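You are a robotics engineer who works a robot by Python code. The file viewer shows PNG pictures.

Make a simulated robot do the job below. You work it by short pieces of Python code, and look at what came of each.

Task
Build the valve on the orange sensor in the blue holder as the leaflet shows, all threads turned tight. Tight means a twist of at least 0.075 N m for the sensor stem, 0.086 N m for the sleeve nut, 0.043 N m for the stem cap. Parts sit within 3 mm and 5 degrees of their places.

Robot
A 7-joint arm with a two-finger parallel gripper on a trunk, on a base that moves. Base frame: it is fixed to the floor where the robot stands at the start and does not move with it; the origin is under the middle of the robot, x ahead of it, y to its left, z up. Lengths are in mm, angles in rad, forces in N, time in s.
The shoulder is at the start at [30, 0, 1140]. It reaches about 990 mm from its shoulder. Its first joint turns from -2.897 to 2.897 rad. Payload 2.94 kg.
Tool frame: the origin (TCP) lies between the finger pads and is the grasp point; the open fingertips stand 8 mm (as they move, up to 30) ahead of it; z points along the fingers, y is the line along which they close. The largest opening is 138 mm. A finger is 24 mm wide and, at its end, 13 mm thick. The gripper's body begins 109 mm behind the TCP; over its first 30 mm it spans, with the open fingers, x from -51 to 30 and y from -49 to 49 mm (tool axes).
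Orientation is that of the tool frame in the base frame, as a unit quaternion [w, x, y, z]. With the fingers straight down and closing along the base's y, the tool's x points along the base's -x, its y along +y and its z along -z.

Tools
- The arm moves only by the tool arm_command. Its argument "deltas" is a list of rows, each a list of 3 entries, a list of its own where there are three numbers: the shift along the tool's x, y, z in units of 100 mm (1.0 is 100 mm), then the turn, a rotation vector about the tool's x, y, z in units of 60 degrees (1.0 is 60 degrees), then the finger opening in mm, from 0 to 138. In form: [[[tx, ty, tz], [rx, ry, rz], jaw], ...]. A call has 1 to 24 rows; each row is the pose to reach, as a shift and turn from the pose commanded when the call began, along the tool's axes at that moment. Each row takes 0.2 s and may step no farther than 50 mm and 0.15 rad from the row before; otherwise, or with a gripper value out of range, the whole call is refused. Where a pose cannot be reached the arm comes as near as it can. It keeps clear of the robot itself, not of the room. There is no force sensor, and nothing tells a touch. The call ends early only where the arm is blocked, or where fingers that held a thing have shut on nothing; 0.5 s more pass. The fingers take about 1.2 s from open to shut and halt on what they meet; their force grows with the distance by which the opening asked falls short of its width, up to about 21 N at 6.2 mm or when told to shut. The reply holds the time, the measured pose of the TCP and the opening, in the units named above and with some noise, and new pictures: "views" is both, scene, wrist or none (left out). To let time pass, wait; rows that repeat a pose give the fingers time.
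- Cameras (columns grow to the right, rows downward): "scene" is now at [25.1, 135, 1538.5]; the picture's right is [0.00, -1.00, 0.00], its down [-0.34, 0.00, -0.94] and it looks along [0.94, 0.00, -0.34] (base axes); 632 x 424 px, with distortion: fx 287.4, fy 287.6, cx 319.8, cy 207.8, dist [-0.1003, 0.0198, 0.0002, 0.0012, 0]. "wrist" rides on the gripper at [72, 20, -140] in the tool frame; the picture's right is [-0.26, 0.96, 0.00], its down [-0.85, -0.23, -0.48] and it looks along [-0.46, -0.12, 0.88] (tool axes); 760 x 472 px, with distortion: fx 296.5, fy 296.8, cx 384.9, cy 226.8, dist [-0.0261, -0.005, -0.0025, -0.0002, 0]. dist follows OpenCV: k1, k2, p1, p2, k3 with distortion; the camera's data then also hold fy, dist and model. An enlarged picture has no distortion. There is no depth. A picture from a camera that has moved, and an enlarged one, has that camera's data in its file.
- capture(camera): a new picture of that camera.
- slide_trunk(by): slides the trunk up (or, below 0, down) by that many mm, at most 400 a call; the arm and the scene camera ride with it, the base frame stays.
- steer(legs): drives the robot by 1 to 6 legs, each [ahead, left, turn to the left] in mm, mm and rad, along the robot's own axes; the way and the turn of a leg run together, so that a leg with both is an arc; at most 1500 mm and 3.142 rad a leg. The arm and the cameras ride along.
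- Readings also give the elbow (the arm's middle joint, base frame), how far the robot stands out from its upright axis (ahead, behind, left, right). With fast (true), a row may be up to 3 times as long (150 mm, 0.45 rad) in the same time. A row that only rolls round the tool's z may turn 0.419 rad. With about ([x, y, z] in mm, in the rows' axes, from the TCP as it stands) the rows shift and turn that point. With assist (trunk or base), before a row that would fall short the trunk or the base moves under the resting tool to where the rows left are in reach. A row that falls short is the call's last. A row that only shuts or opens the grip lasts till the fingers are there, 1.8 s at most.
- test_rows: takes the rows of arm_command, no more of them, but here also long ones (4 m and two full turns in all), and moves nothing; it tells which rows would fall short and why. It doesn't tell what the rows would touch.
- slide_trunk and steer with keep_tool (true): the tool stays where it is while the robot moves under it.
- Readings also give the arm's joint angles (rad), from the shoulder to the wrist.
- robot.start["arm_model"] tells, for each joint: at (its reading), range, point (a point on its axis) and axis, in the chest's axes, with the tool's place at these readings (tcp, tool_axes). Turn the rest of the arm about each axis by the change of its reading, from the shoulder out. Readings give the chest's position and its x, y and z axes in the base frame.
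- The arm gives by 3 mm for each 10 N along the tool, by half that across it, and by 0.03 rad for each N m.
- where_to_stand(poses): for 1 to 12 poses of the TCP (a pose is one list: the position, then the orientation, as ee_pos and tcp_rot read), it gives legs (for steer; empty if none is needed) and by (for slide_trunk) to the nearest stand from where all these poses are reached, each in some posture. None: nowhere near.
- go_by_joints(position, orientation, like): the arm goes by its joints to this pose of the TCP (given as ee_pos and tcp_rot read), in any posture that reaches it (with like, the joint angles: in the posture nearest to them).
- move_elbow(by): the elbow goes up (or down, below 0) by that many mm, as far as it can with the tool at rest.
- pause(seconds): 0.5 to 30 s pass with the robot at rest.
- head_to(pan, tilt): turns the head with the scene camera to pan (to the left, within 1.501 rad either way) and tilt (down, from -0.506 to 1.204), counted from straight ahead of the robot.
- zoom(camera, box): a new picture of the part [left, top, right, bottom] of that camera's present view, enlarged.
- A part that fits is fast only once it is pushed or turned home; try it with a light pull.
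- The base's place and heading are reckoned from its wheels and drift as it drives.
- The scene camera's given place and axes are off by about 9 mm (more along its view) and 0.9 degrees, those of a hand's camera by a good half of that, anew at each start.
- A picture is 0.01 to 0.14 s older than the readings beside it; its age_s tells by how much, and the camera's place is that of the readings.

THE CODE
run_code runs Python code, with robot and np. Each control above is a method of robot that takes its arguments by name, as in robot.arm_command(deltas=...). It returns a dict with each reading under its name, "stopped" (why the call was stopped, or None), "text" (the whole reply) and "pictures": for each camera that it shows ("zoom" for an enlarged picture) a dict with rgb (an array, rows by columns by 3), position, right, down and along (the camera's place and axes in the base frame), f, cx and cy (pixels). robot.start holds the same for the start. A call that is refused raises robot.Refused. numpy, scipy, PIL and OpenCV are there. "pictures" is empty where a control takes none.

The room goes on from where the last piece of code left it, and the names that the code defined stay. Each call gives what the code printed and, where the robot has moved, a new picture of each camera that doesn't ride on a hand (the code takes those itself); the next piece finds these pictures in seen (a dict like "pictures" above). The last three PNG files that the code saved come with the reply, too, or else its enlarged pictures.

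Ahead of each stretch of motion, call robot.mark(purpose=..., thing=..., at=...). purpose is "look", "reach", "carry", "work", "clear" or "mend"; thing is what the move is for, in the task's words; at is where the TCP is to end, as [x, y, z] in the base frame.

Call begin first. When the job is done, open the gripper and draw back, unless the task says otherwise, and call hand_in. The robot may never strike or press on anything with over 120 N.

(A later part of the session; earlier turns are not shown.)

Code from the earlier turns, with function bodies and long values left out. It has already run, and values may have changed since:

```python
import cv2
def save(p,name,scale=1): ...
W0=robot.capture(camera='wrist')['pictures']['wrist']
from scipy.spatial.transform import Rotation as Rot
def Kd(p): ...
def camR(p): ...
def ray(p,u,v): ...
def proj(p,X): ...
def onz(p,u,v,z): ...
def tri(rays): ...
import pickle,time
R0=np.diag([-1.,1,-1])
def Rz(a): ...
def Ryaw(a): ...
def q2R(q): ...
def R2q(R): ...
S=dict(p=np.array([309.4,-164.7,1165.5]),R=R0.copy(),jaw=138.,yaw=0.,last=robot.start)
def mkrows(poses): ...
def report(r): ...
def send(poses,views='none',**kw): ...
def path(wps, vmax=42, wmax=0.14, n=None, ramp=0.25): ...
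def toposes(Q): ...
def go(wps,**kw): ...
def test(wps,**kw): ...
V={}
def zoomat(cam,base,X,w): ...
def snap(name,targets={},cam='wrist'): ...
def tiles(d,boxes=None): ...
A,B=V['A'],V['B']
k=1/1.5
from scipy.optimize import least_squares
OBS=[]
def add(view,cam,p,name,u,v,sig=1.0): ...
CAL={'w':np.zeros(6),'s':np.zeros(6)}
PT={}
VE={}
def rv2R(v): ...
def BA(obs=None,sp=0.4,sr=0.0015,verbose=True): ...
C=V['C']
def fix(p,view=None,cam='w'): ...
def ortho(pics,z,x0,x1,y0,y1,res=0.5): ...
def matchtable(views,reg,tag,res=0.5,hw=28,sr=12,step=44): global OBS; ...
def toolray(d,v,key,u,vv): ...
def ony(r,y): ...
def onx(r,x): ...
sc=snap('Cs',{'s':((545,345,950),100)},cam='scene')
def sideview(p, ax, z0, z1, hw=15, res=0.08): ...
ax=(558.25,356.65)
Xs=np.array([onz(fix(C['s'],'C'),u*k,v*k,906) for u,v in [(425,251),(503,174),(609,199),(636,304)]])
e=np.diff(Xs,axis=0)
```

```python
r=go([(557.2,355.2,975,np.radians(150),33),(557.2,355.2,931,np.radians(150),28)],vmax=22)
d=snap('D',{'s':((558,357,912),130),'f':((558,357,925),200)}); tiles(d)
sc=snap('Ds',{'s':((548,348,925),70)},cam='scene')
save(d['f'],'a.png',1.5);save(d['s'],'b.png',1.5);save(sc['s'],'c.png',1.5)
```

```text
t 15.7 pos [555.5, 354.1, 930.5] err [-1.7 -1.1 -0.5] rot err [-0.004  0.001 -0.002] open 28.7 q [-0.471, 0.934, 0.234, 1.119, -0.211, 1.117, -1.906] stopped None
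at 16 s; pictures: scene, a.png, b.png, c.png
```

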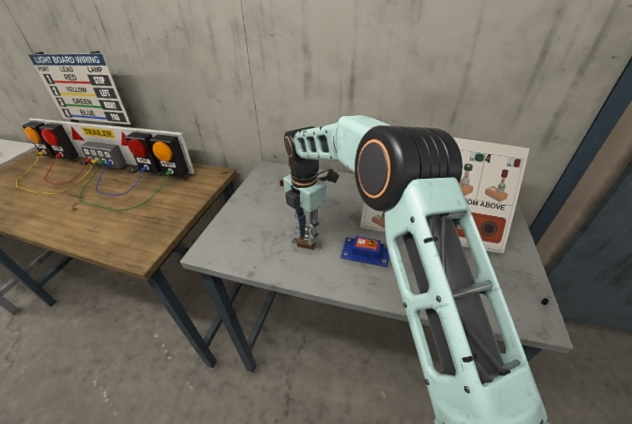

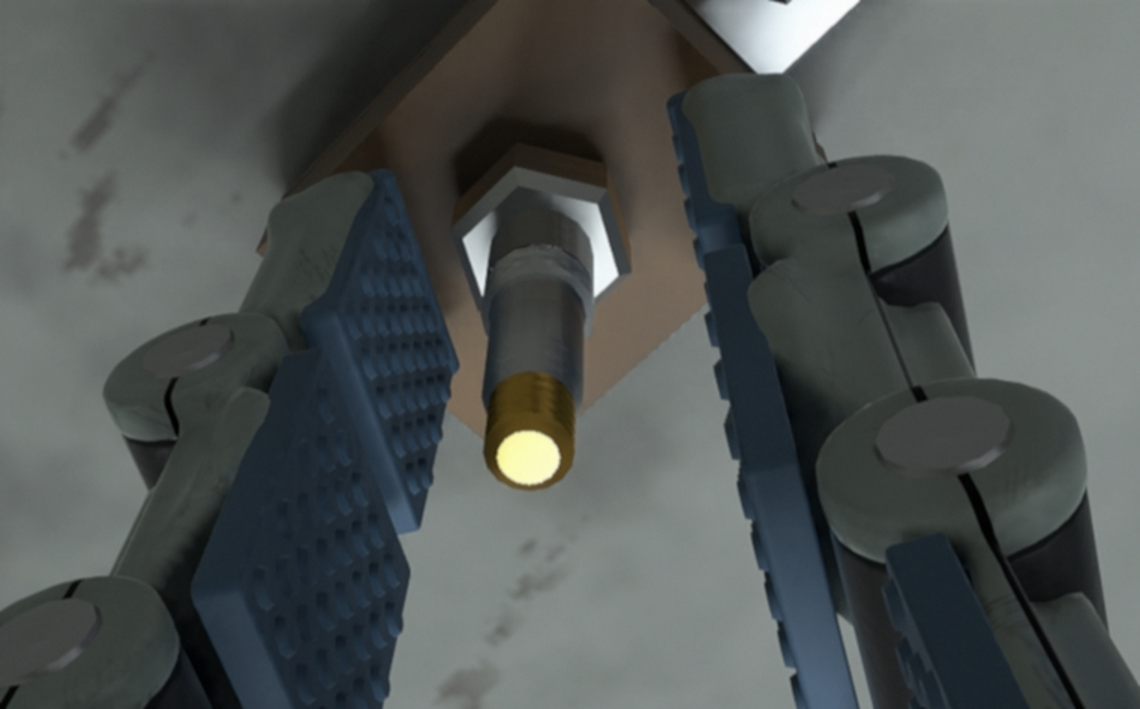

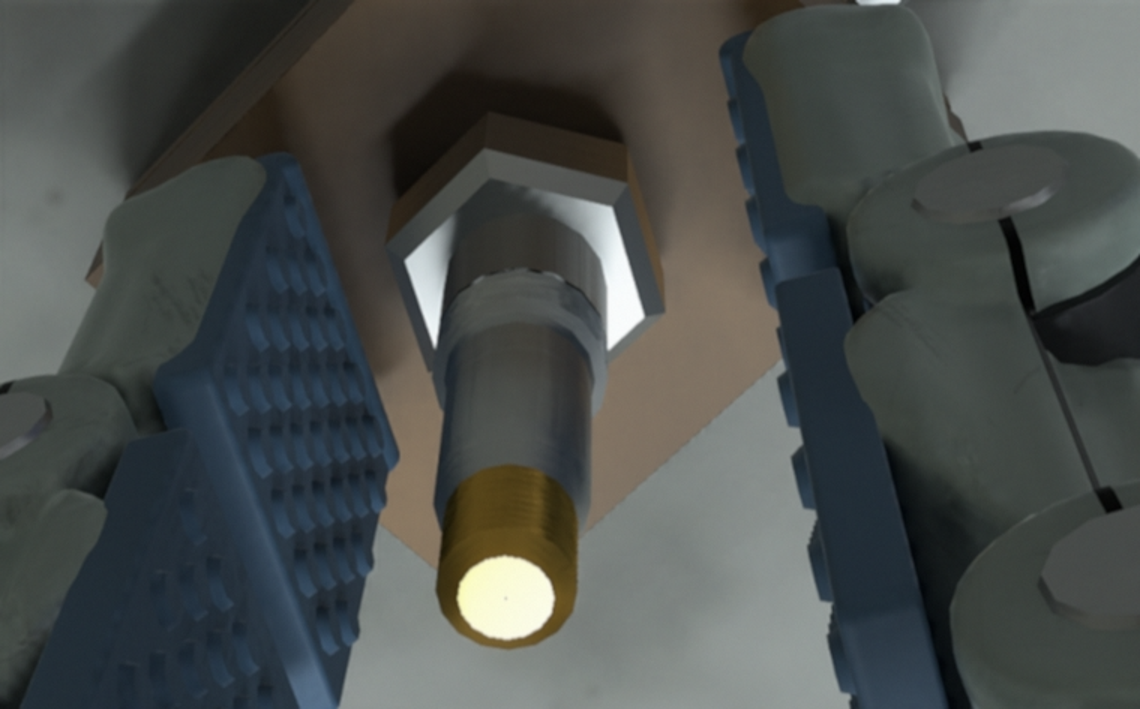

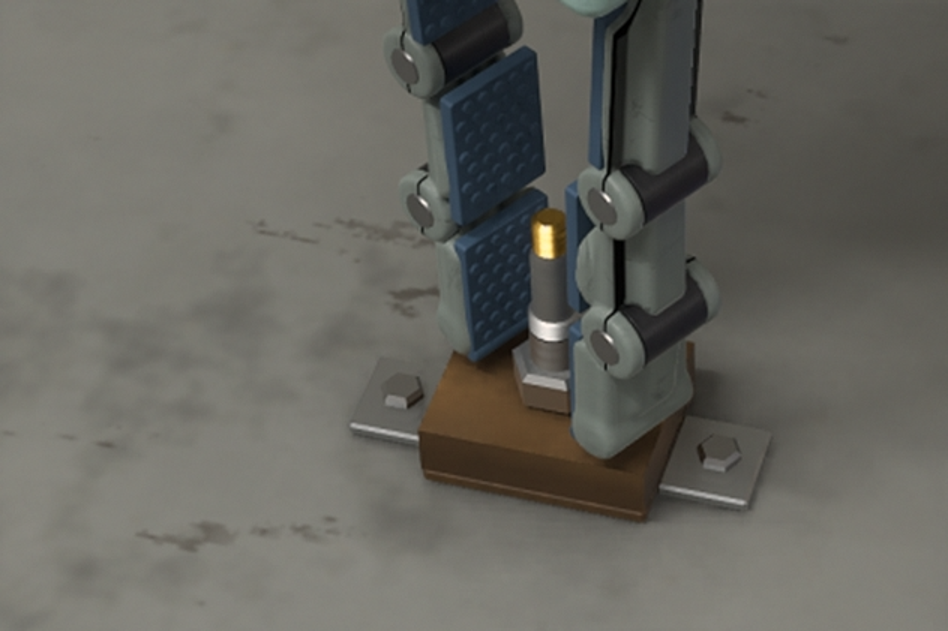

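```python
D=V['D'];Ds=V['Ds']
RCN=R0.T@camR(W0);U,_,Vt=np.linalg.svd(RCN);RCN=U@Vt
PCN=np.array([72,19.7,-140.])
def toolcam(p):
    q=dict(p);q['position']=PCN+RCN@CAL['w'][:3];q['right'],q['down'],q['along']=(RCN@rv2R(CAL['w'][3:])).T;return q
hexD=[(386,243),(484,148),(630,182),(666,310)]
for n,(u,v) in zip(['h0','h1','h2','h3'],hexD): add('D','w',D['s'],n,u*k,v*k,1.5)
for n,(u,v) in zip(['h0','h1','h2','h3'],[(425,251),(503,174),(609,199),(636,304)]): add('C','w',C['s'],n,u*k,v*k,1.5)
for n,(u,v) in zip(['h1','h2','h3','h4'],[(325,372),(351,326),(414,316),(450,350)]): add('A','w',A['s'],n,u*k,v*k,1.5)
add('D','w',D['s'],'stop',506*k,597.5*k,1);add('D','w',D['s'],'kBL',85*k,279*k,1.5)
BA(verbose=False);matchtable(['A','B','C','D'],(410,850,0,660),'a');BA()
T=toolcam(D['s']);print(T['position'])
for x in (11,12,13): print(onx(ray(T,719*k,50*k),x),onx(ray(T,296*k,155*k),x),onx(ray(T,400*k,459*k),-x))
Fd=fix(D['s'],'D')
def w2t(X,F): return (np.atleast_2d(X)-F['position'])@camR(F)@camR(toolcam(F)).T+toolcam(F)['position']
def t2w(X,F): return (np.atleast_2d(X)-toolcam(F)['position'])@camR(toolcam(F))@camR(F).T+F['position']
print(w2t([PT[n] for n in ['h0','h1','h2','h3','stop','kBL']],Fd), w2t((PT['h0']+PT['h3'])/2,Fd))
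print('tcp',t2w([0,0,0],Fd))
Fs=fix(Ds['s'],None,'s');off=np.array([548,216])*k-proj(Fs,PT['stop'])[0];print(off)
for a,b in [((400,459),(470,362))]:
    X=tri([ray(Fd,a[0]*k,a[1]*k),ray(Fs,b[0]*k-off[0],b[1]*k-off[1])]);print(X,w2t(X[0],Fd))
```

```text
matches 195
n 568 med 0.18630965040212197 w [3.128 1.983 2.883] [-3.507  0.208  2.622] sd [0.733 1.658 2.748] [1.115 2.026 3.161] s [-9.376 -5.964  3.251] [ -1.415 -12.929  -4.322] zt 882.06241778081 [3.257] [-0.915 -0.163]
  A [-0.28   0.021  0.732] [-0.425 -1.915  2.584]
  B [ 0.401 -0.066 -0.901] [ 0.171 -1.173 -0.808]
  C [-0.318  0.146  0.219] [-0.906  1.1   -0.086]
  D [ 0.153 -0.013  0.088] [ 0.596  0.975 -0.821]
  P0 [-0.06  -0.072  0.003] [ 0.458 -0.54  -0.056]
  P1 [0.007 0.028 0.005] [-0.296  0.111  0.038]
  P3 [ 0.011  0.017 -0.002] [-0.193  0.138 -0.079]
  W0 [ 0.086 -0.061 -0.1  ] [ 0.345  1.025 -0.706]
bBL [596.004 239.257 894.643] sd [0.796 0.887 3.291] res [0.9 0.9 1.4 0.6]
bFL [539.696 239.24  894.342] sd [0.659 0.733 3.268] res [0.5 0.9 1.4 0.1 0.4]
bFR [539.035 132.709 895.469] sd [0.964 0.856 3.495] res [0.2 0.3]
boss [567.805 174.    929.851] sd [0.793 0.844 3.284] res [0.8 0.4 0.9 0.2]
cap [ 503.869 -275.458  901.633] sd [ 6.945  3.696 10.21 ] res [0.1 0.2]
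h0 [566.523 361.888 905.491] sd [0.907 1.047 3.787] res [0.2 0.2]
h1 [566.689 351.776 906.842] sd [0.787 0.837 3.268] res [0.7 0.7 1. ]
h2 [558.243 346.707 907.007] sd [0.761 0.805 3.265] res [0.3 0.7 1. ]
h3 [549.831 351.694 906.97 ] sd [0.753 0.789 3.263] res [0.3 0.2 0.2]
kBL [578.202 382.027 897.486] sd [0.869 0.902 3.277] res [0.4 0.4 0.8 0.5]
kBR [577.6   331.635 898.287] sd [0.971 1.044 3.388] res [0.5 0.6]
kFL [538.129 382.001 897.984] sd [0.794 0.818 3.27 ] res [0.2 0.5 0.2]
kFR [538.072 331.611 898.026] sd [0.696 0.743 3.256] res [0.8 0.4 1.4 0.5]
kb [558.799 321.426 887.238] sd [0.893 0.975 3.395] res [0.2 0.3]
l1 [560.585 193.047 923.269] sd [0.751 0.813 3.284] res [0.1 0.1 0.3]
l2 [560.873 211.383 923.081] sd [0.699 0.785 3.236] res [0.6 0.4 0.7 0.4]
l3 [574.603 211.337 923.539] sd [0.787 0.851 3.3  ] res [1.1 0.6 0.7]
l4 [574.793 193.146 923.19 ] sd [0.796 0.853 3.301] res [0.5 0.3 0.5]
lfBL [659.722 217.289 888.058] sd [2.441 1.534 5.207] res [2.2 0.5 0.5 0.2]
lfBR [ 653.824 -205.001  888.32 ] sd [8.609 3.162 9.225] res [0.6 0.7]
lfTL [ 813.201  215.612 1147.421] sd [5.797 3.366 3.709] res [0.2 0.4]
nut [819.54  535.194 895.787] sd [4.42  3.278 4.845] res [1.3 1.7]
stop [558.306 356.746 948.953] sd [0.76  0.795 3.195] res [0.8 0.6 0.1 0.2]
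tFL [398.947 684.56  882.105] sd [2.022 2.933 3.628] res [0.3 0.6 0.9]
tFR [ 396.672 -312.115  882.276] sd [2.259 2.232 3.867] res [0.6 0.2 0.2]
[  68.167   21.894 -138.412]
[11.    13.658 26.696] [ 11.    -16.102  27.997] [-11.    -15.32   23.242]
[12.    13.802 23.808] [ 12.    -15.437  25.086] [-12.    -15.79   25.284]
[13.    13.946 20.92 ] [ 13.    -14.773  22.175] [-13.    -16.26   27.326]
[[  4.371 -11.501  24.838]
 [  9.589  -2.832  23.527]
 [  4.826   5.792  23.392]
 [ -4.953   5.697  23.42 ]
 [ -0.116  -2.756 -18.593]
 [  4.362 -34.813  32.75 ]] [[-0.291 -2.902 24.129]]
tcp [[557.002 354.231 930.371]]
[ 1.928 -3.83 ]
(array([554.299, 374.449, 904.364]), [np.float64(0.3251651913286462), np.float64(0.32516519132855776)]) [[-12.507 -16.238  25.93 ]]
at 16 s; pictures: none, as the robot has not moved
```

```python
y150=np.radians(150)
r=send([((558.0,356.9,928,),Ryaw(y150),24),((558.0,356.9,926.5),Ryaw(y150),24),((558.0,356.9,926.5),Ryaw(y150),0)])
d=snap('E',{'s':((558,357,912),130),'f':((558,357,925),200)})
sc=snap('Es',{'s':((548,348,925),70)},cam='scene')
save(d['f'],'a.png',1.5);save(d['s'],'b.png',1.5);save(sc['s'],'c.png',1.5)
```

```text
t 16.7 pos [557.5, 357.7, 927.1] err [-0.5  0.8  0.6] rot err [-0.003  0.003 -0.002] open 17.2 q [-0.475, 0.949, 0.234, 1.1, -0.213, 1.119, -1.906] stopped None
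at 17 s; pictures: scene, a.png, b.png, c.png
```

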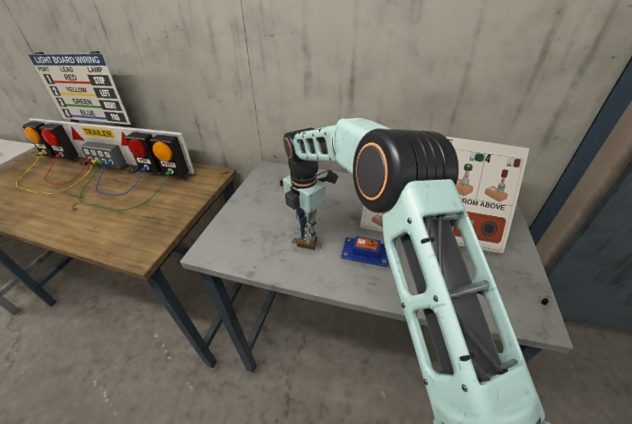

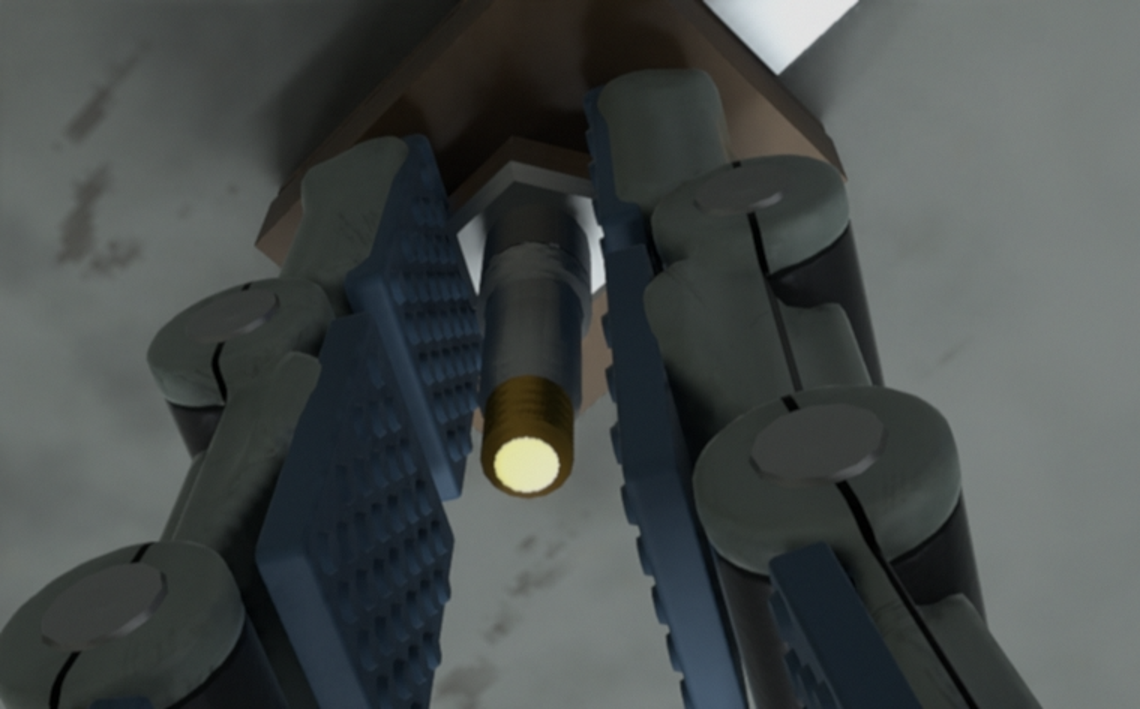

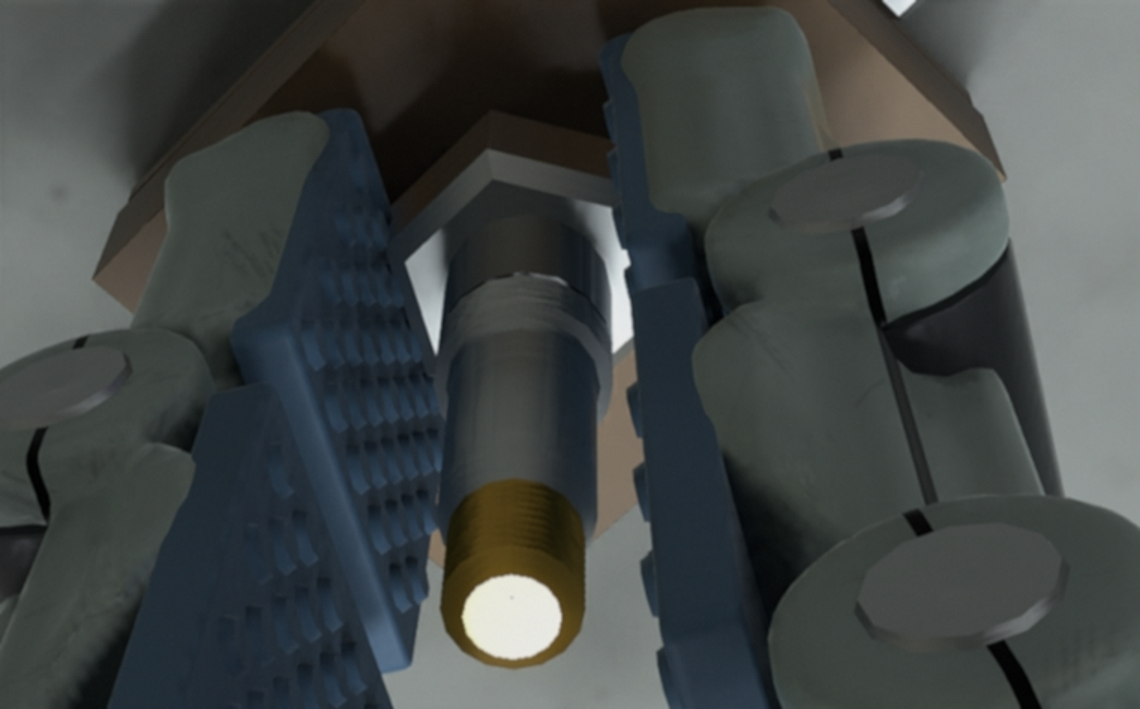

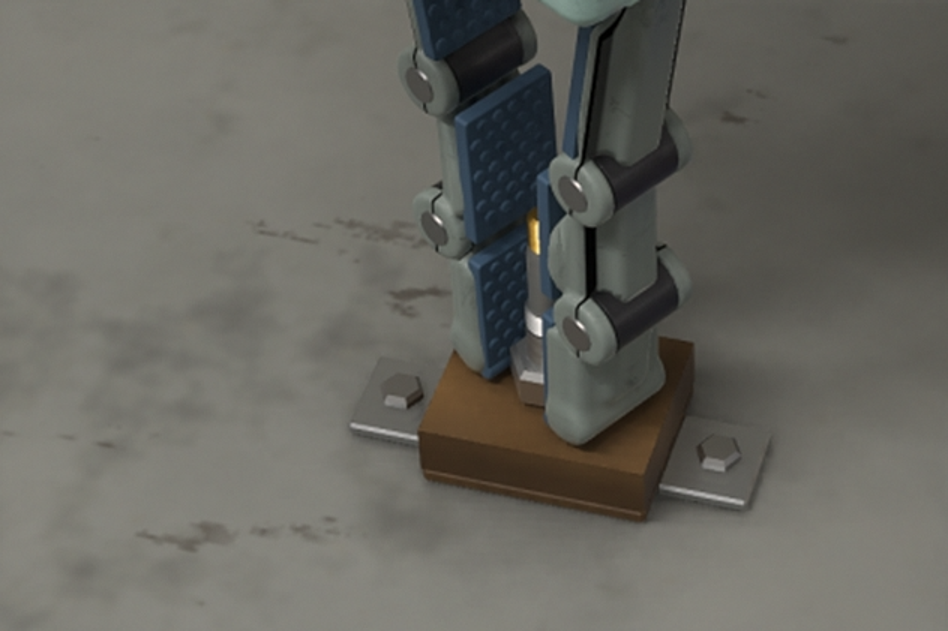

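```python
robot.mark(purpose='carry',thing='sensor stem',at=[567.8,174,960])
r=go([(558,356.9,940,y150,0),(558,356.9,955,y150,0),(559,335,990,y150+0.08,0),(567,195,995,np.pi-0.05,0),(567.8,174,981,np.pi,0)],vmax=28)
d=snap('F',{'s':((568,174,945),130),'h':((568,186,915),300)}); tiles(d)
sc=snap('Fs',{'s':((560,168,950),70)},cam='scene')
save(d['h'],'a.png',1.5);save(d['s'],'b.png',1.5);save(sc['s'],'c.png',1.5)
```

```text
t 19.2 pos [566.7, 173.0, 980.7] err [-1.1 -1.  -0.3] rot err [-0.002 -0.002  0.   ] open 17.2 q [-0.066, 0.686, 0.372, 1.457, -0.272, 1.051, -2.644] stopped None
at 19 s; pictures: scene, a.png, b.png, c.png
```

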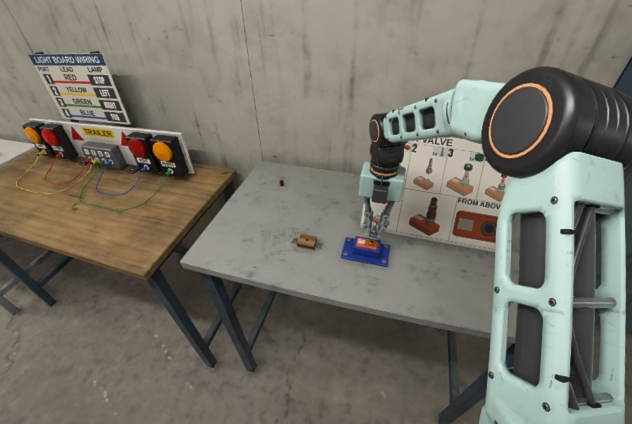

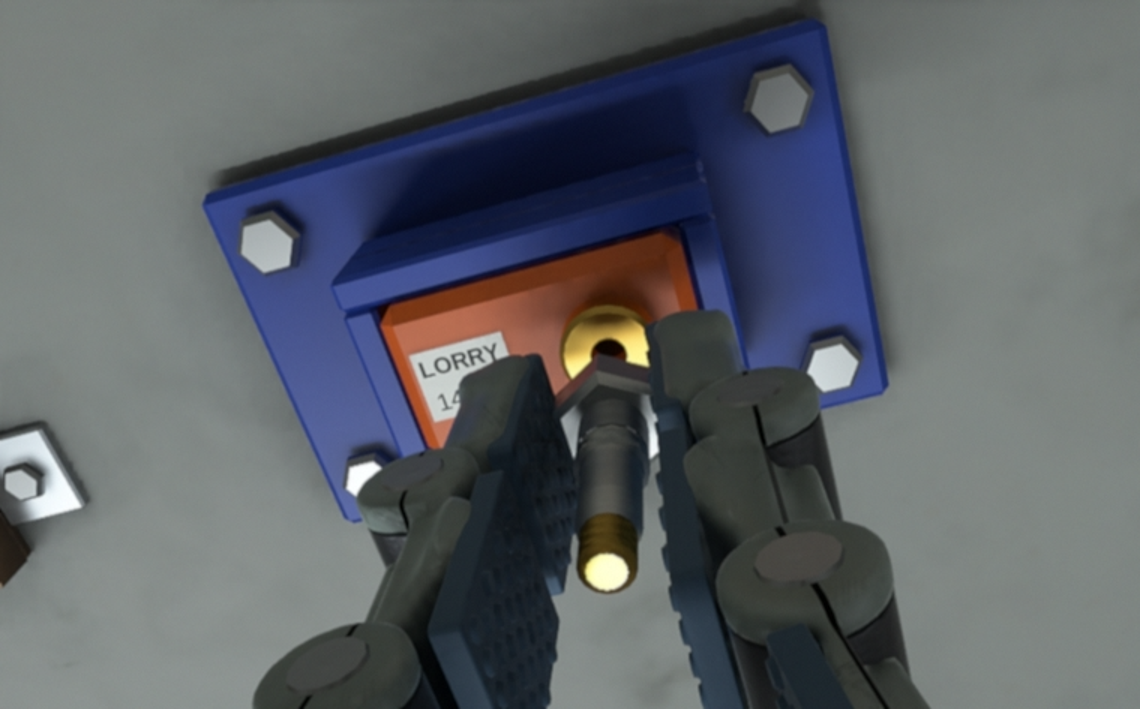

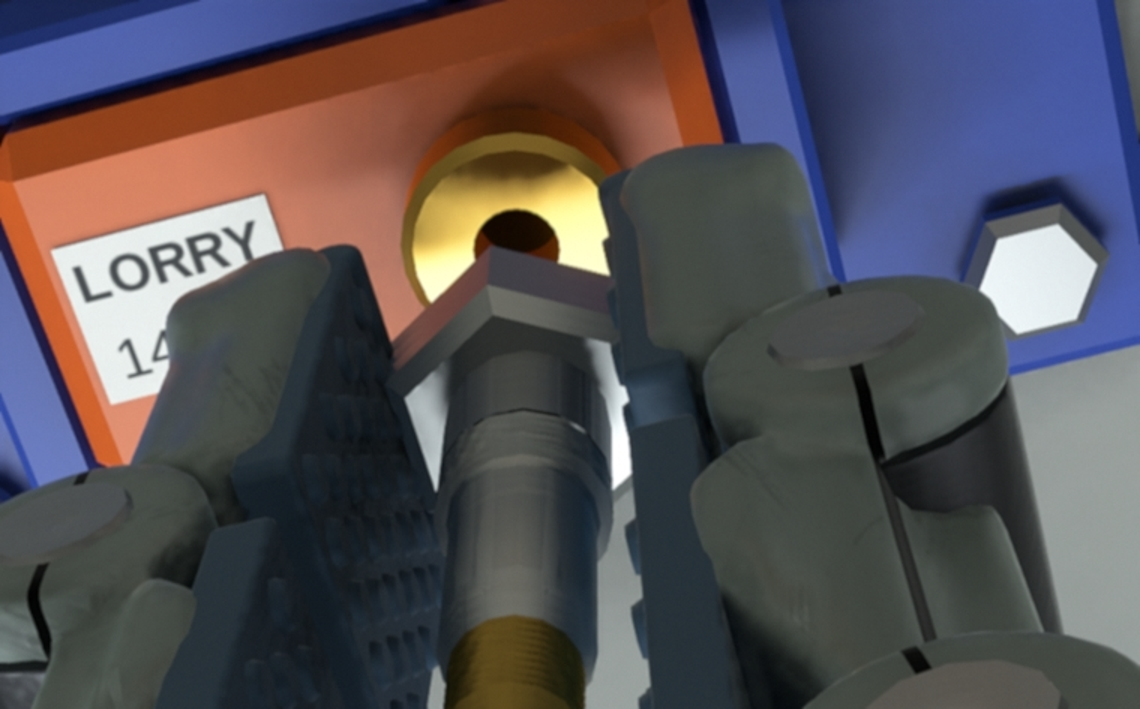

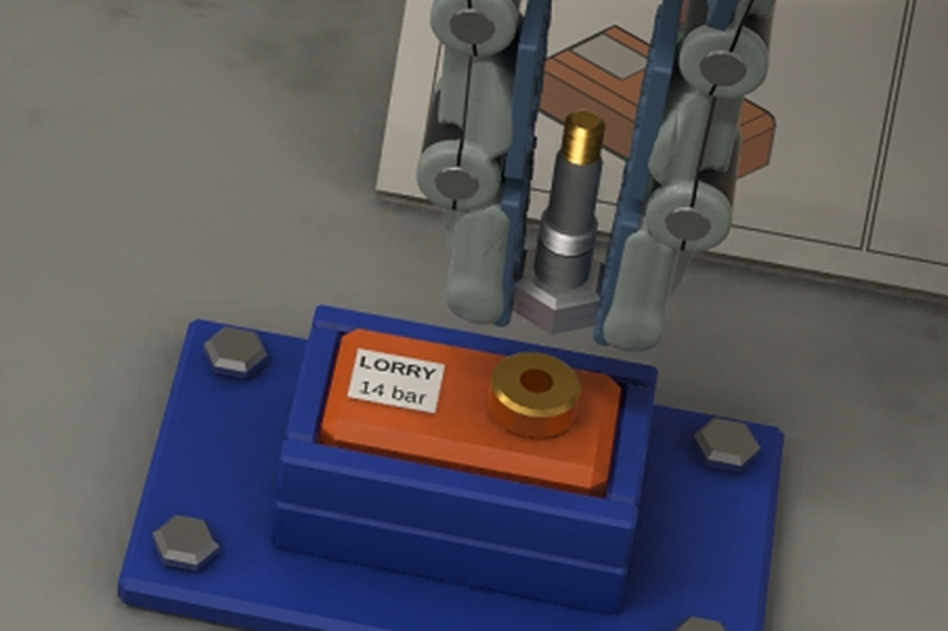

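```python
E=V['E'];F=V['F'];Fs=V['Fs']
for n,u,v in [('boss',517,247.5),('l3',51,249),('l4',265,193),('l2',111,405),('bFR',1038,280)]: add('F','w',F['s'],n,u*k,v*k,1.5)
for n,u,v in [('bBL',267,247),('bBR',779,101),('kb',19,484),('kFR',3,586)]: add('F','w',F['h'],n,u*k,v*k,1)
for n,u,v in [('stop',512,616),('h1',488,149),('kBL',92,279),('kFR',1004,174)]: add('E','w',E['s'],n,u*k,v*k,1.5)
for n,u,v in [('boss',536,380),('l3',357,348),('l4',445,364),('l2',347,397),('l1',436,413),('bBL',235,347),('bBR',728,440),('bFL',185,538)]: add('Fs','s',Fs['s'],n,u*k,v*k,1)
BA(verbose=False);matchtable(['A','B','C','D','F'],(410,850,-100,660),'a');BA()
Fe=fix(E['s'],'E');Ff=fix(F['s'],'F')
hc=(PT['h0']+PT['h3'])/2;hc[2]=907
print('stem in tool',w2t([PT['stop'],hc],Fe),'tcp E',t2w([0,0,0],Fe))
print('stop px now',proj(toolcam(F['h']),w2t(PT['stop'],Fe))*1.5,'h1',proj(toolcam(F['s']),w2t(PT['h1'],Fe))*1.5)
print('boss in tool',w2t([PT['boss'],PT['boss']+[0,0,25],PT['boss']+[0,0,75]],Ff),'tcp F',t2w([0,0,0],Ff))
Wp=t2w(w2t([PT['stop'],hc,2*hc-PT['h1']],Fe),Ff);print(Wp,proj(fix(Fs['s'],'Fs','s'),Wp)*1.5)
print(tri([ray(fix(F['h'],'F'),607*k,572*k),ray(fix(Fs['s'],'Fs','s'),586*k,121*k)]))
print('hole dia',np.linalg.norm(onz(Ff,474*k,247*k,930)-onz(Ff,560*k,247*k,930)))
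```

```text
matches 257
n 780 med 0.19075349055067115 w [3.98  2.768 2.784] [-3.743  0.045  1.564] sd [0.357 1.417 2.553] [0.923 1.175 1.67 ] s [-10.145  -4.194   5.228] [ -0.33  -12.953  -3.863] zt 883.738287693542 [2.966] [-0.607 -0.71 ]
  A [-0.251 -0.343  1.023] [-0.529 -1.96   2.551]
  B [ 0.161 -0.111 -0.684] [ 1.086 -0.964 -0.965]
  C [-0.371  0.283  0.264] [-0.083  1.784 -0.027]
  D [ 0.05   0.259 -0.135] [ 1.517  1.725 -0.774]
  E [0.049 0.07  0.164] [-0.658 -0.884 -0.156]
  F [ 0.318 -0.008 -0.486] [-2.282 -0.875  0.205]
  Fs [-0.007  0.03   0.014] [-0.138  0.042  0.314]
  P0 [-0.033 -0.057  0.015] [ 0.362 -0.253 -0.266]
  P1 [ 0.031 -0.006 -0.008] [-0.023  0.324 -0.313]
  P3 [-0.037  0.014 -0.011] [-0.208 -0.405  0.178]
  W0 [ 0.097 -0.113 -0.111] [ 0.716  1.177 -0.737]
bBL [595.006 239.487 896.152] sd [0.425 0.425 2.998] res [0.8 1.3 1.3 1.  0.3 0.5]
bBR [595.161 133.345 895.496] sd [0.497 0.475 3.013] res [0.3 0.1 0.1]
bFL [539.012 239.467 895.803] sd [0.42  0.403 2.998] res [0.4 0.8 1.8 0.  0.8 0.6]
bFR [538.732 133.484 896.274] sd [0.434 0.421 2.979] res [0.3 0.4 0.1]
boss [567.1   174.522 931.348] sd [0.394 0.392 2.949] res [1.  0.5 0.3 0.3 0.2 1.2]
cap [ 504.755 -274.816  901.879] sd [6.456 3.517 9.602] res [0. 0.]
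h0 [565.653 361.466 907.106] sd [0.603 0.772 3.559] res [0.2 0.2]
h1 [565.836 351.557 908.176] sd [0.426 0.457 3.004] res [0.4 1.3 1.1 1. ]
h2 [557.387 346.398 908.448] sd [0.425 0.447 3.   ] res [0.2 0.7 1. ]
h3 [549.006 351.353 908.407] sd [0.429 0.448 2.999] res [0.2 0.2 0.3]
kBL [577.165 381.392 899.142] sd [0.454 0.509 3.016] res [0.4 0.3 0.1 1.4 3.1]
kBR [576.583 331.273 899.973] sd [0.705 0.777 3.128] res [0.4 0.6]
kFL [537.36  381.434 899.593] sd [0.457 0.502 3.012] res [0.3 0.6 0.3]
kFR [537.302 331.001 899.878] sd [0.4   0.415 2.977] res [1.1 0.8 0.7 2.  1.2 1.8]
kb [557.513 320.877 889.615] sd [0.462 0.537 3.022] res [0.9 0.5 0.6]
l1 [559.857 193.432 924.568] sd [0.441 0.406 2.98 ] res [0.4 0.3 0.3 0.6]
l2 [560.104 211.605 924.261] sd [0.377 0.379 2.957] res [1.3 0.5 0.5 0.4 0.5 0.6]
l3 [574.141 211.671 924.119] sd [0.391 0.398 2.962] res [2.4 0.4 0.5 1.2 0.3]
l4 [574.147 193.517 924.193] sd [0.395 0.396 2.959] res [1.1 0.4 0.5 0.7 0.4]
lfBL [658.559 217.678 889.676] sd [2.277 1.182 4.988] res [2.2 0.5 0.5 0.2]
lfBR [ 655.636 -204.287  887.323] sd [8.369 3.025 8.961] res [0.4 0.6]
lfTL [ 811.892  215.814 1147.906] sd [5.7   3.024 3.526] res [0.3 0.5]
nut [816.519 533.283 898.294] sd [3.827 2.851 4.535] res [1.4 1.8]
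stop [557.442 356.443 950.245] sd [0.407 0.43  2.95 ] res [0.9 0.5 0.4 0.6 3.9]
tFL [398.809 682.182 883.664] sd [1.586 2.654 3.392] res [0.4 0.5 1. ]
tFR [ 396.931 -310.298  883.986] sd [1.905 1.938 3.565] res [0.5 0.5 0.4]
stem in tool [[ -1.521   0.114 -23.582]
 [ -1.672  -0.043  19.663]] tcp E [[558.782 355.645 926.665]]
stop px now [[610.437 570.479]] h1 [[490.078 284.441]]
boss in tool [[ -1.274  -1.775  49.72 ]
 [ -1.236  -1.73   24.72 ]
 [ -1.158  -1.64  -25.28 ]] tcp F [[568.303 172.84  981.073]]
[[ 566.746  172.763 1004.652]
 [ 566.662  172.842  961.407]
 [ 556.868  172.742  960.232]] [[588.229 120.474]
 [561.424 280.631]
 [555.269 319.488]]
(array([ 566.595,  173.2  , 1004.568]), [np.float64(0.04336071815243259), np.float64(0.04336071815242519)])
hole dia 6.68176392700717
at 19 s; pictures: none, as the robot has not moved
```

```python
OBS[:]=[o for o in OBS if not (o[0]=='E' and o[2] in('stop','h1'))]
AM=robot.start['arm_model']
def FK(q,chest=np.array([-0.8,-0.2,1140.6]),CA=np.eye(3)):
    p=np.array(AM['tcp']);R=np.array(AM['tool_axes']).T
    for i in range(6,-1,-1):
        a=np.array(AM['axis'][i]);Ri=rv2R(a/np.linalg.norm(a)*(q[i]-AM['at'][i]));c=np.array(AM['point'][i]);p=c+Ri@(p-c);R=Ri@R
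    return chest+CA@p,CA@R
QS={'A':[-0.332, 0.372, -0.073, 1.682, 0.026, 1.091, -0.846],'B':[-0.368, 0.541, 0.15, 1.447, -0.082, 1.159, -1.468],'C':[-0.48, 0.878, 0.239, 1.033, -0.195, 1.255, -1.92],'D':[-0.471, 0.934, 0.234, 1.119, -0.211, 1.117, -1.906],'E':[-0.475, 0.949, 0.234, 1.1, -0.213, 1.119, -1.906],'F':[-0.066, 0.686, 0.372, 1.457, -0.272, 1.051, -2.644]}
BA(verbose=False)
print(S['last']['text'])
def fmt(a): return ' '.join('%6.2f'%x for x in a)
for v in 'ABCDF':
    p,R=V[v]['cmd'];f=V[v]['full'];print(v)
    Rc=camR(f)@RCN.T;pc=f['position']-Rc@PCN
    ff=fix(f,v);Rb=camR(ff)@camR(toolcam(f)).T
    for n,(pp,RR) in dict(meas=V[v]['meas'],cam=(pc,Rc),fk=FK(QS[v]),ba=(t2w([0,0,0],ff)[0],Rb)).items():
        print('   %5s'%n,fmt(pp-p),'|',fmt(Rot.from_matrix(RR@R.T).as_rotvec()*1e3))
```

```text
time_s: 19.2
ee_pos: [566.7, 173.0, 980.7]
tcp_rot: [0.001, 1.0, 0.0, 0.001]
opening: 17.2
joint angles: [-0.066, 0.686, 0.372, 1.457, -0.272, 1.051, -2.644]
elbow: [282.9, 28.9, 1397.8]
joints allow a turn about the tool's z of: [6.283, -0.698]
trunk travel left (down, up): [-360.0, 93.0]
robot x, y, heading: [4.0, 1.1, 0.005]
stands out: [664.0, 283.0, 283.0, 283.0]
chest position: [-0.9, -0.2, 1141.0]
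chest axes: [[1.0, 0.0, 0.0001], [0.0, 1.0, 0.0001], [-0.0001, -0.0001, 1.0]]
head pan, tilt: [0.25, 0.702]
A
    meas   0.00   1.00   0.20 |  -3.80   2.36  -1.67
     cam  -0.52   1.59   0.46 |  -5.57   2.74   2.90
      fk  -0.99   0.98  -0.40 |  -3.90   1.35  -2.11
      ba   0.04   1.40  -0.60 |  -5.67   1.97  -0.23
B
    meas  -1.10   0.40   1.20 |   2.76   0.60   1.08
     cam   0.57  -0.01   0.23 |   0.28   0.72   1.12
      fk  -0.64  -1.04   1.20 |   2.11   0.20  -2.35
      ba   0.61  -0.62   0.67 |  -0.65  -0.73   1.56
C
    meas   0.90   1.40  -0.40 |  -3.86   1.03  -2.24
     cam   1.83   0.54  -0.21 |  -4.58   0.57  -0.34
      fk  -0.82   0.69  -0.41 |  -4.24   2.33  -1.51
      ba   1.53   0.78  -0.35 |  -5.59   1.82   0.58
D
    meas  -1.70  -1.10  -0.50 |  -3.86   1.03  -2.24
     cam  -0.02  -0.73  -0.51 |  -3.21   1.28  -3.15
      fk  -2.50  -1.74  -0.53 |  -4.99   3.94  -5.40
      ba  -0.33  -1.09  -0.39 |  -5.02   1.08  -1.61
F
    meas  -1.10  -1.00  -0.30 |  -2.00  -2.00   0.00
     cam   0.63  -1.00  -0.52 |  -3.04  -3.57   3.89
      fk  -1.67  -1.95   0.10 |  -3.32   0.43  -0.36
      ba   0.46  -1.20   0.06 |  -1.78  -1.38   3.36
at 19 s; pictures: none, as the robot has not moved
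```

```python
r=go([(568.3,175.4,973,np.pi,0),(568.3,175.4,968,np.pi,0)],n=3)
d=snap('G',{'s':((568,174,958),130),'h':((568,186,905),340)}); tiles(d)
sc=snap('Gs',{'s':((560,168,950),70)},cam='scene')
save(d['h'],'a.png',1.5);save(d['s'],'b.png',1.5);save(sc['s'],'c.png',1.5)
```

```text
t 20.0 pos [568.9, 175.7, 968.7] err [0.6 0.3 0.7] rot err [-0.004 -0.002 -0.002] open 17.2 q [-0.091, 0.702, 0.342, 1.461, -0.262, 1.023, -2.648] stopped None
at 20 s; pictures: scene, a.png, b.png, c.png
```

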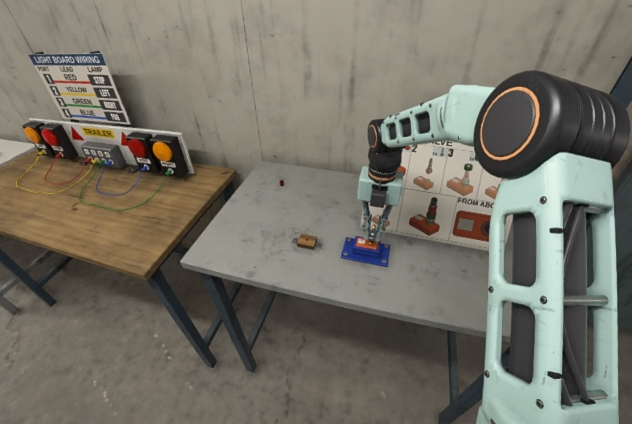

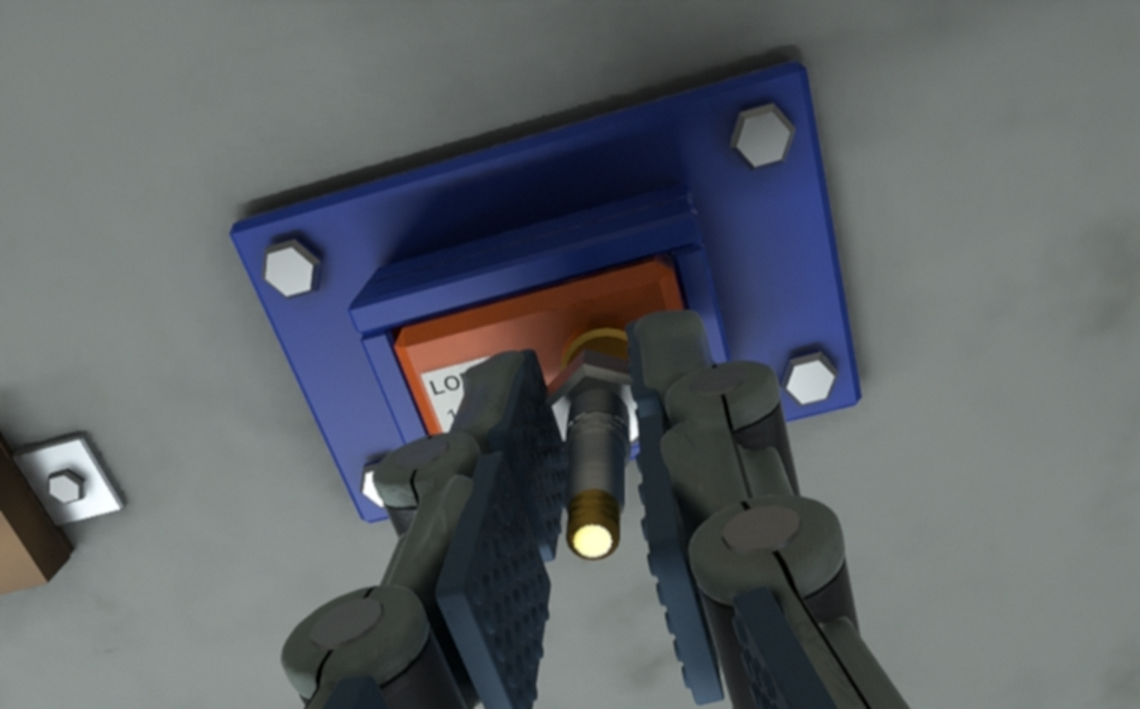

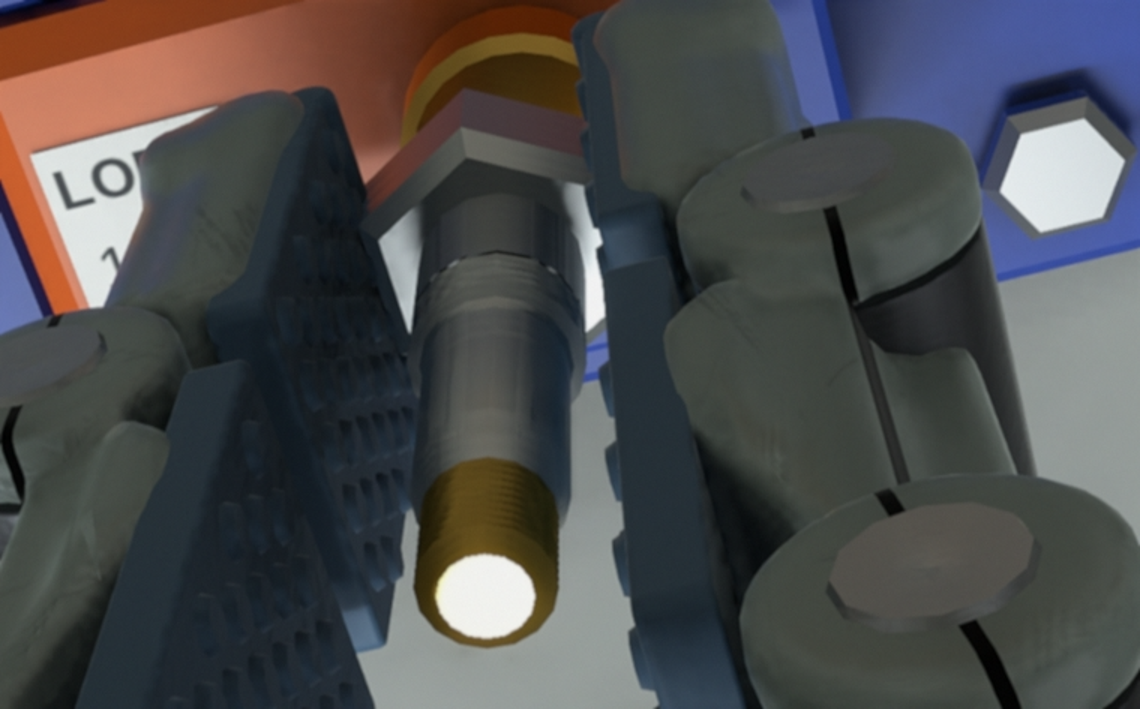

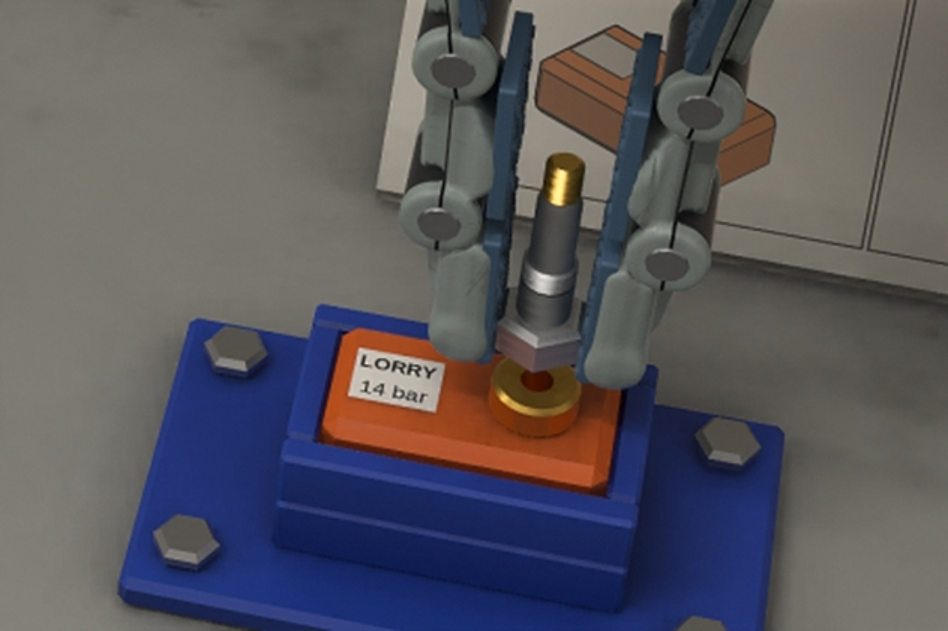

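```python
def hpmap(pics,z,reg,res=0.5):
    acc=0;wsum=0
    for q in pics:
        o,own=ortho([q],z,*reg,res);m=(own>=0).astype(np.float32)
        if not m.any(): continue
        g=np.log(o.mean(-1)+1)*m
        h=cv2.GaussianBlur(g,(0,0),1.2)/np.maximum(cv2.GaussianBlur(m,(0,0),1.2),1e-3)-cv2.GaussianBlur(g,(0,0),6)/np.maximum(cv2.GaussianBlur(m,(0,0),6),1e-3)
        sat=(o.max(-1)-o.min(-1))/(o.max(-1)+1);m=m*(sat<0.2)
        acc=acc+h*m;wsum=wsum+m
    return (acc/np.maximum(wsum,1)).astype(np.float32),wsum>0
REG=(410,850,-100,660)
MAP={v:hpmap([fix(p,v) for p in V[v]['tiles']],PT['_zt'],REG) for v in 'ABCF'};ZMAP=PT['_zt'];TILT=PT['_tilt'].copy()
MAPO={v:fix(V[v]['full'],v)['position'] for v in MAP}
def locate(v,extra=[],sr=12,hw=28,step=36,sp=1.0,sr_=0.003,init=None):
    VE[v]=np.zeros(6) if init is None else init;d=V[v];p0=d['tiles'][0]
    for it in range(2):
        Fq=fix(p0,v);I,Mk=hpmap([fix(p,v) for p in d['tiles']],ZMAP,REG);M=hw+sr;Xs=[];Us=[]
        for i in range(M,I.shape[0]-M-1,step):
            for j in range(M,I.shape[1]-M-1,step):
                if not Mk[i-hw-4:i+hw+5,j-hw-4:j+hw+5].all(): continue
                for ref,(J,Jm) in MAP.items():
                    if not Jm[i-hw:i+hw+1,j-hw:j+hw+1].all(): continue
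                    T=J[i-hw:i+hw+1,j-hw:j+hw+1]
                    if abs(T).max()>0.3: continue
                    c=cv2.matchTemplate(I[i-M:i+M+1,j-M:j+M+1],T,cv2.TM_CCOEFF_NORMED);a,b=np.unravel_index(c.argmax(),c.shape)
                    if c[a,b]<0.8 or min(a,b)==0 or max(a,b)==2*sr: continue
                    Hs=np.array([[c[a+1,b]+c[a-1,b]-2*c[a,b],(c[a+1,b+1]+c[a-1,b-1]-c[a+1,b-1]-c[a-1,b+1])/4],[0,c[a,b+1]+c[a,b-1]-2*c[a,b]]]);Hs[1,0]=Hs[0,1]
                    if np.linalg.eigvalsh(Hs).max()>-0.015: continue
                    dd=-np.linalg.solve(Hs,[(c[a+1,b]-c[a-1,b])/2,(c[a,b+1]-c[a,b-1])/2])
                    X=np.array([REG[0]+i*.5,REG[2]+j*.5,ZMAP]);Us.append(proj(Fq,X+[(a-sr+dd[0])*.5,(b-sr+dd[1])*.5,0])[0])
                    zt=ZMAP+TILT@(X[:2]-[560,200]);o=MAPO[ref];Xs.append(o+(X-o)*(zt-o[2])/(X[2]-o[2]))
        Xs=np.array(Xs);Us=np.array(Us)
        def f(e):
            VE[v]=e*([1]*3+[1e-3]*3)
            return np.r_[(proj(fix(p0,v),Xs)-Us).ravel()/0.7,np.concatenate([[]]+[(proj(fix(d[key],v),PT[n])[0]-[u*k,vv*k])/0.5 for key,n,u,vv in extra]),VE[v]/([sp]*3+[sr_]*3)]
        s=least_squares(f,VE[v]/([1]*3+[1e-3]*3),loss='soft_l1',diff_step=None);s=least_squares(f,s.x,loss='cauchy');r=f(s.x)
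    Fq=fix(p0,v);tcp=t2w([0,0,0],Fq)[0];Rb=camR(Fq)@camR(toolcam(p0)).T
    print(v,'n',len(Xs),'med',np.round(np.median(abs(r)),2),'tcp',tcp,'minus cmd',tcp-d['cmd'][0],'rot',Rot.from_matrix(Rb@d['cmd'][1].T).as_rotvec()*1e3)
    return tcp,Rb
t0=time.time();locate('F');tG,RG=locate('G');print(time.time()-t0)
G=V['G'];Gs=V['Gs']
X=tri([ray(fix(G['s'],'G'),485.5*k,596*k),ray(fix(Gs['s'],'Fs','s'),566*k,163*k)]);print(X,w2t(X[0],fix(G['s'],'G')))
o,w=ray(toolcam(G['s']),461*k,128*k);h1t=o+w*(18.3-o[2])/w[2];print(h1t,tG+RG@(h1t-[9.8,0,0]),PT['boss'])
```

```text
F n 663 med 0.06 tcp [568.26  172.781 981.039] minus cmd [ 0.46  -1.219  0.039] rot [-1.717 -1.306  3.352]
G n 567 med 0.16 tcp [569.074 175.32  968.675] minus cmd [ 0.774 -0.08   0.675] rot [-3.468 -2.534  1.844]
10.471636295318604
(array([567.332, 175.718, 992.134]), [np.float64(0.11651799862152146), np.float64(0.11651799862154848)]) [[ -1.682  -0.32  -23.465]]
[ 8.14  -0.302 18.3  ] [567.459 175.555 950.37 ] [567.062 174.486 931.437]
at 20 s; pictures: none, as the robot has not moved
```

```python
r=go([(568.0,174.6,966.5,np.pi,0),(568.0,174.6,964,np.pi,0)],n=3)
def look(v,z=958,zs=950,ws=70,ax=(568,174),sax=(560,168),show=True):
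    d=snap(v,{'s':((*ax,z),150)}); tiles(d)
    sc=snap(v+'s',{'s':((*sax,zs),ws)},cam='scene')
    if show: save(d['s'],'b.png',1.5);save(sc['s'],'c.png',1.5)
    return locate(v)
tH,RH=look('H',950);print('hex',tH+RH@[-1.66,-0.3,28])
```

```text
t 20.9 pos [567.8, 173.8, 963.3] err [-0.2 -0.8 -0.7] rot err [-0.004 -0.002 -0.002] open 17.2 q [-0.089, 0.707, 0.34, 1.466, -0.264, 1.014, -2.648] stopped None
H n 551 med 0.18 tcp [569.091 174.543 964.043] minus cmd [ 1.091 -0.057  0.043] rot [-3.299 -2.528  1.598]
hex [567.501 174.748 936.038]
at 21 s; pictures: scene, b.png, c.png
```

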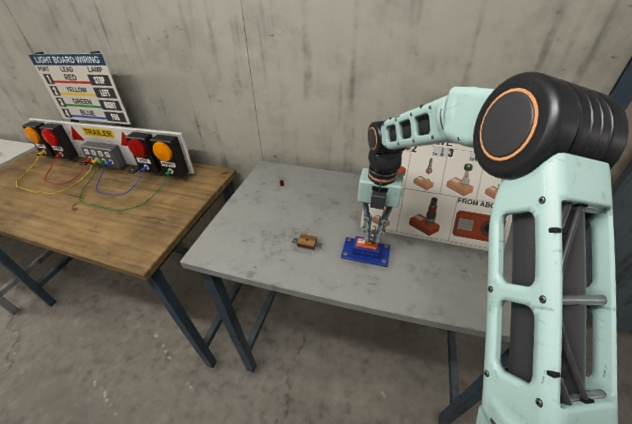

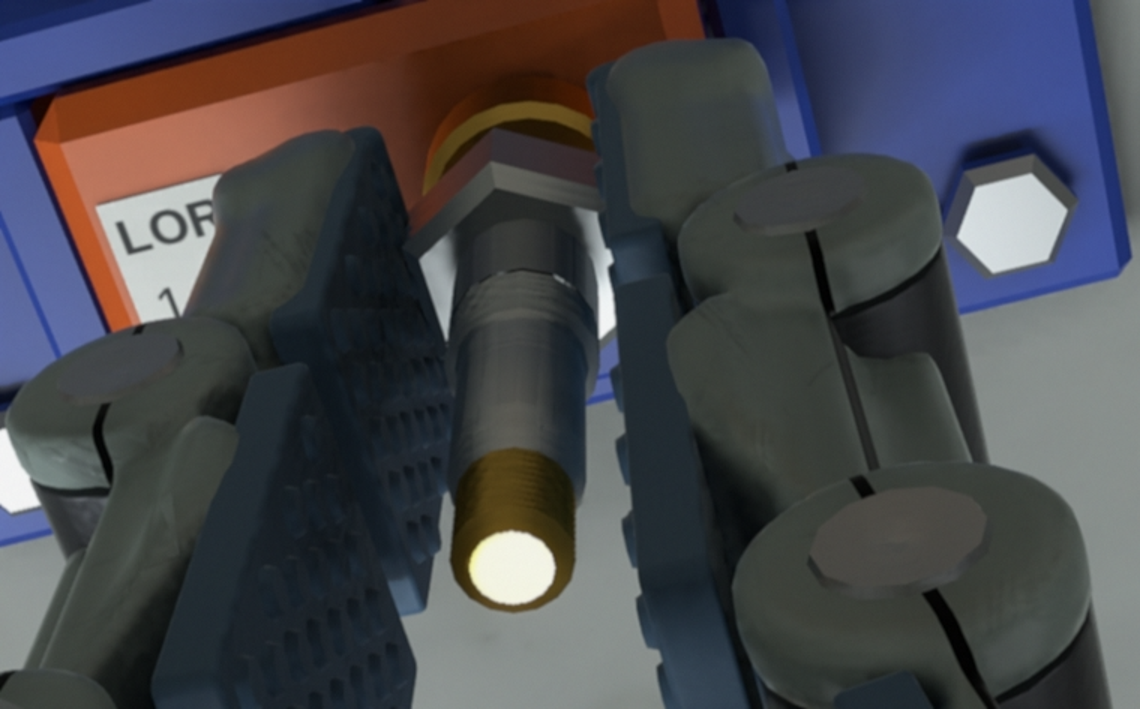

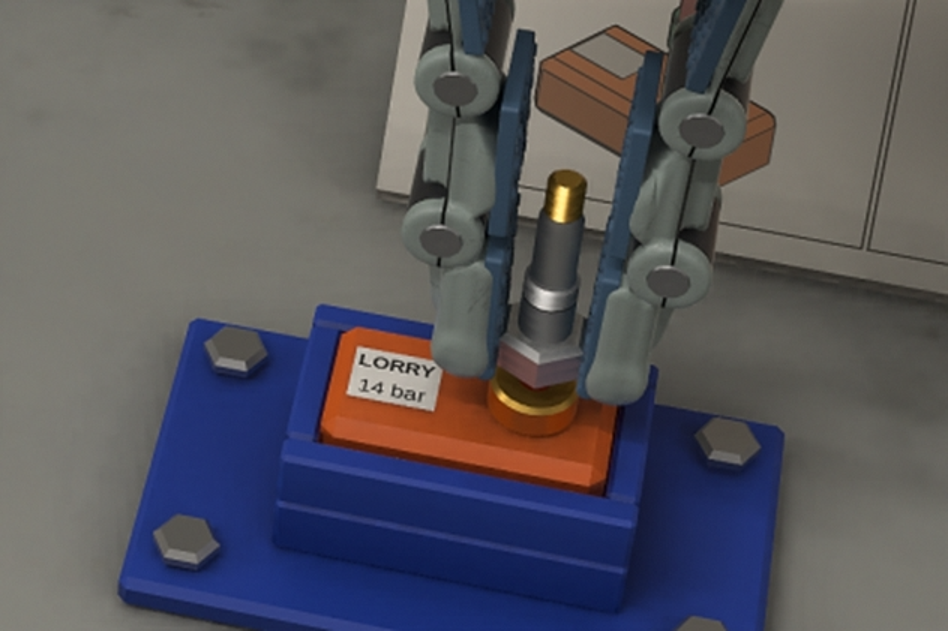

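```python
r=go([(567.6,174.6,959.8,np.pi,0)],n=3)
tH,RH=look('I',946);print('hex',tH+RH@[-1.66,-0.3,28])
def topin(v,z=-23.5):
    p=V[v]['s'];T=toolcam(p);u,vv=proj(T,[-1.68,-0.32,z])[0]
    im=p['rgb'].astype(float);yy,xx=np.mgrid[:im.shape[0],:im.shape[1]];c=im[int(vv),int(u)]
    m=((np.linalg.norm(im-c,axis=-1)<0.35*np.linalg.norm(c))&((xx-u)**2+(yy-vv)**2<50**2)).astype(np.uint8)
    n,l=cv2.connectedComponents(m);m=l==l[int(vv),int(u)]
    return onz(T,xx[m].mean(),yy[m].mean(),z),m.sum()
print([topin(v) for v in 'GHI'])
```

```text
t 21.6 pos [567.4, 172.8, 962.3] err [-0.2 -1.8  2.5] rot err [-0.002 -0.002 -0.004] open 17.2 q [-0.087, 0.709, 0.34, 1.468, -0.264, 1.009, -2.648] stopped None
I n 549 med 0.17 tcp [568.901 173.873 962.468] minus cmd [ 1.301 -0.727  2.668] rot [-2.098 -2.907  1.382]
hex [567.322 174.112 934.463]
[(array([ -1.655,  -0.462, -23.5  ]), np.int64(2908)), (array([ -1.678,  -0.458, -23.5  ]), np.int64(2171)), (array([ -1.554,  -0.419, -23.5  ]), np.int64(2181))]
at 22 s; pictures: scene, b.png, c.png
```

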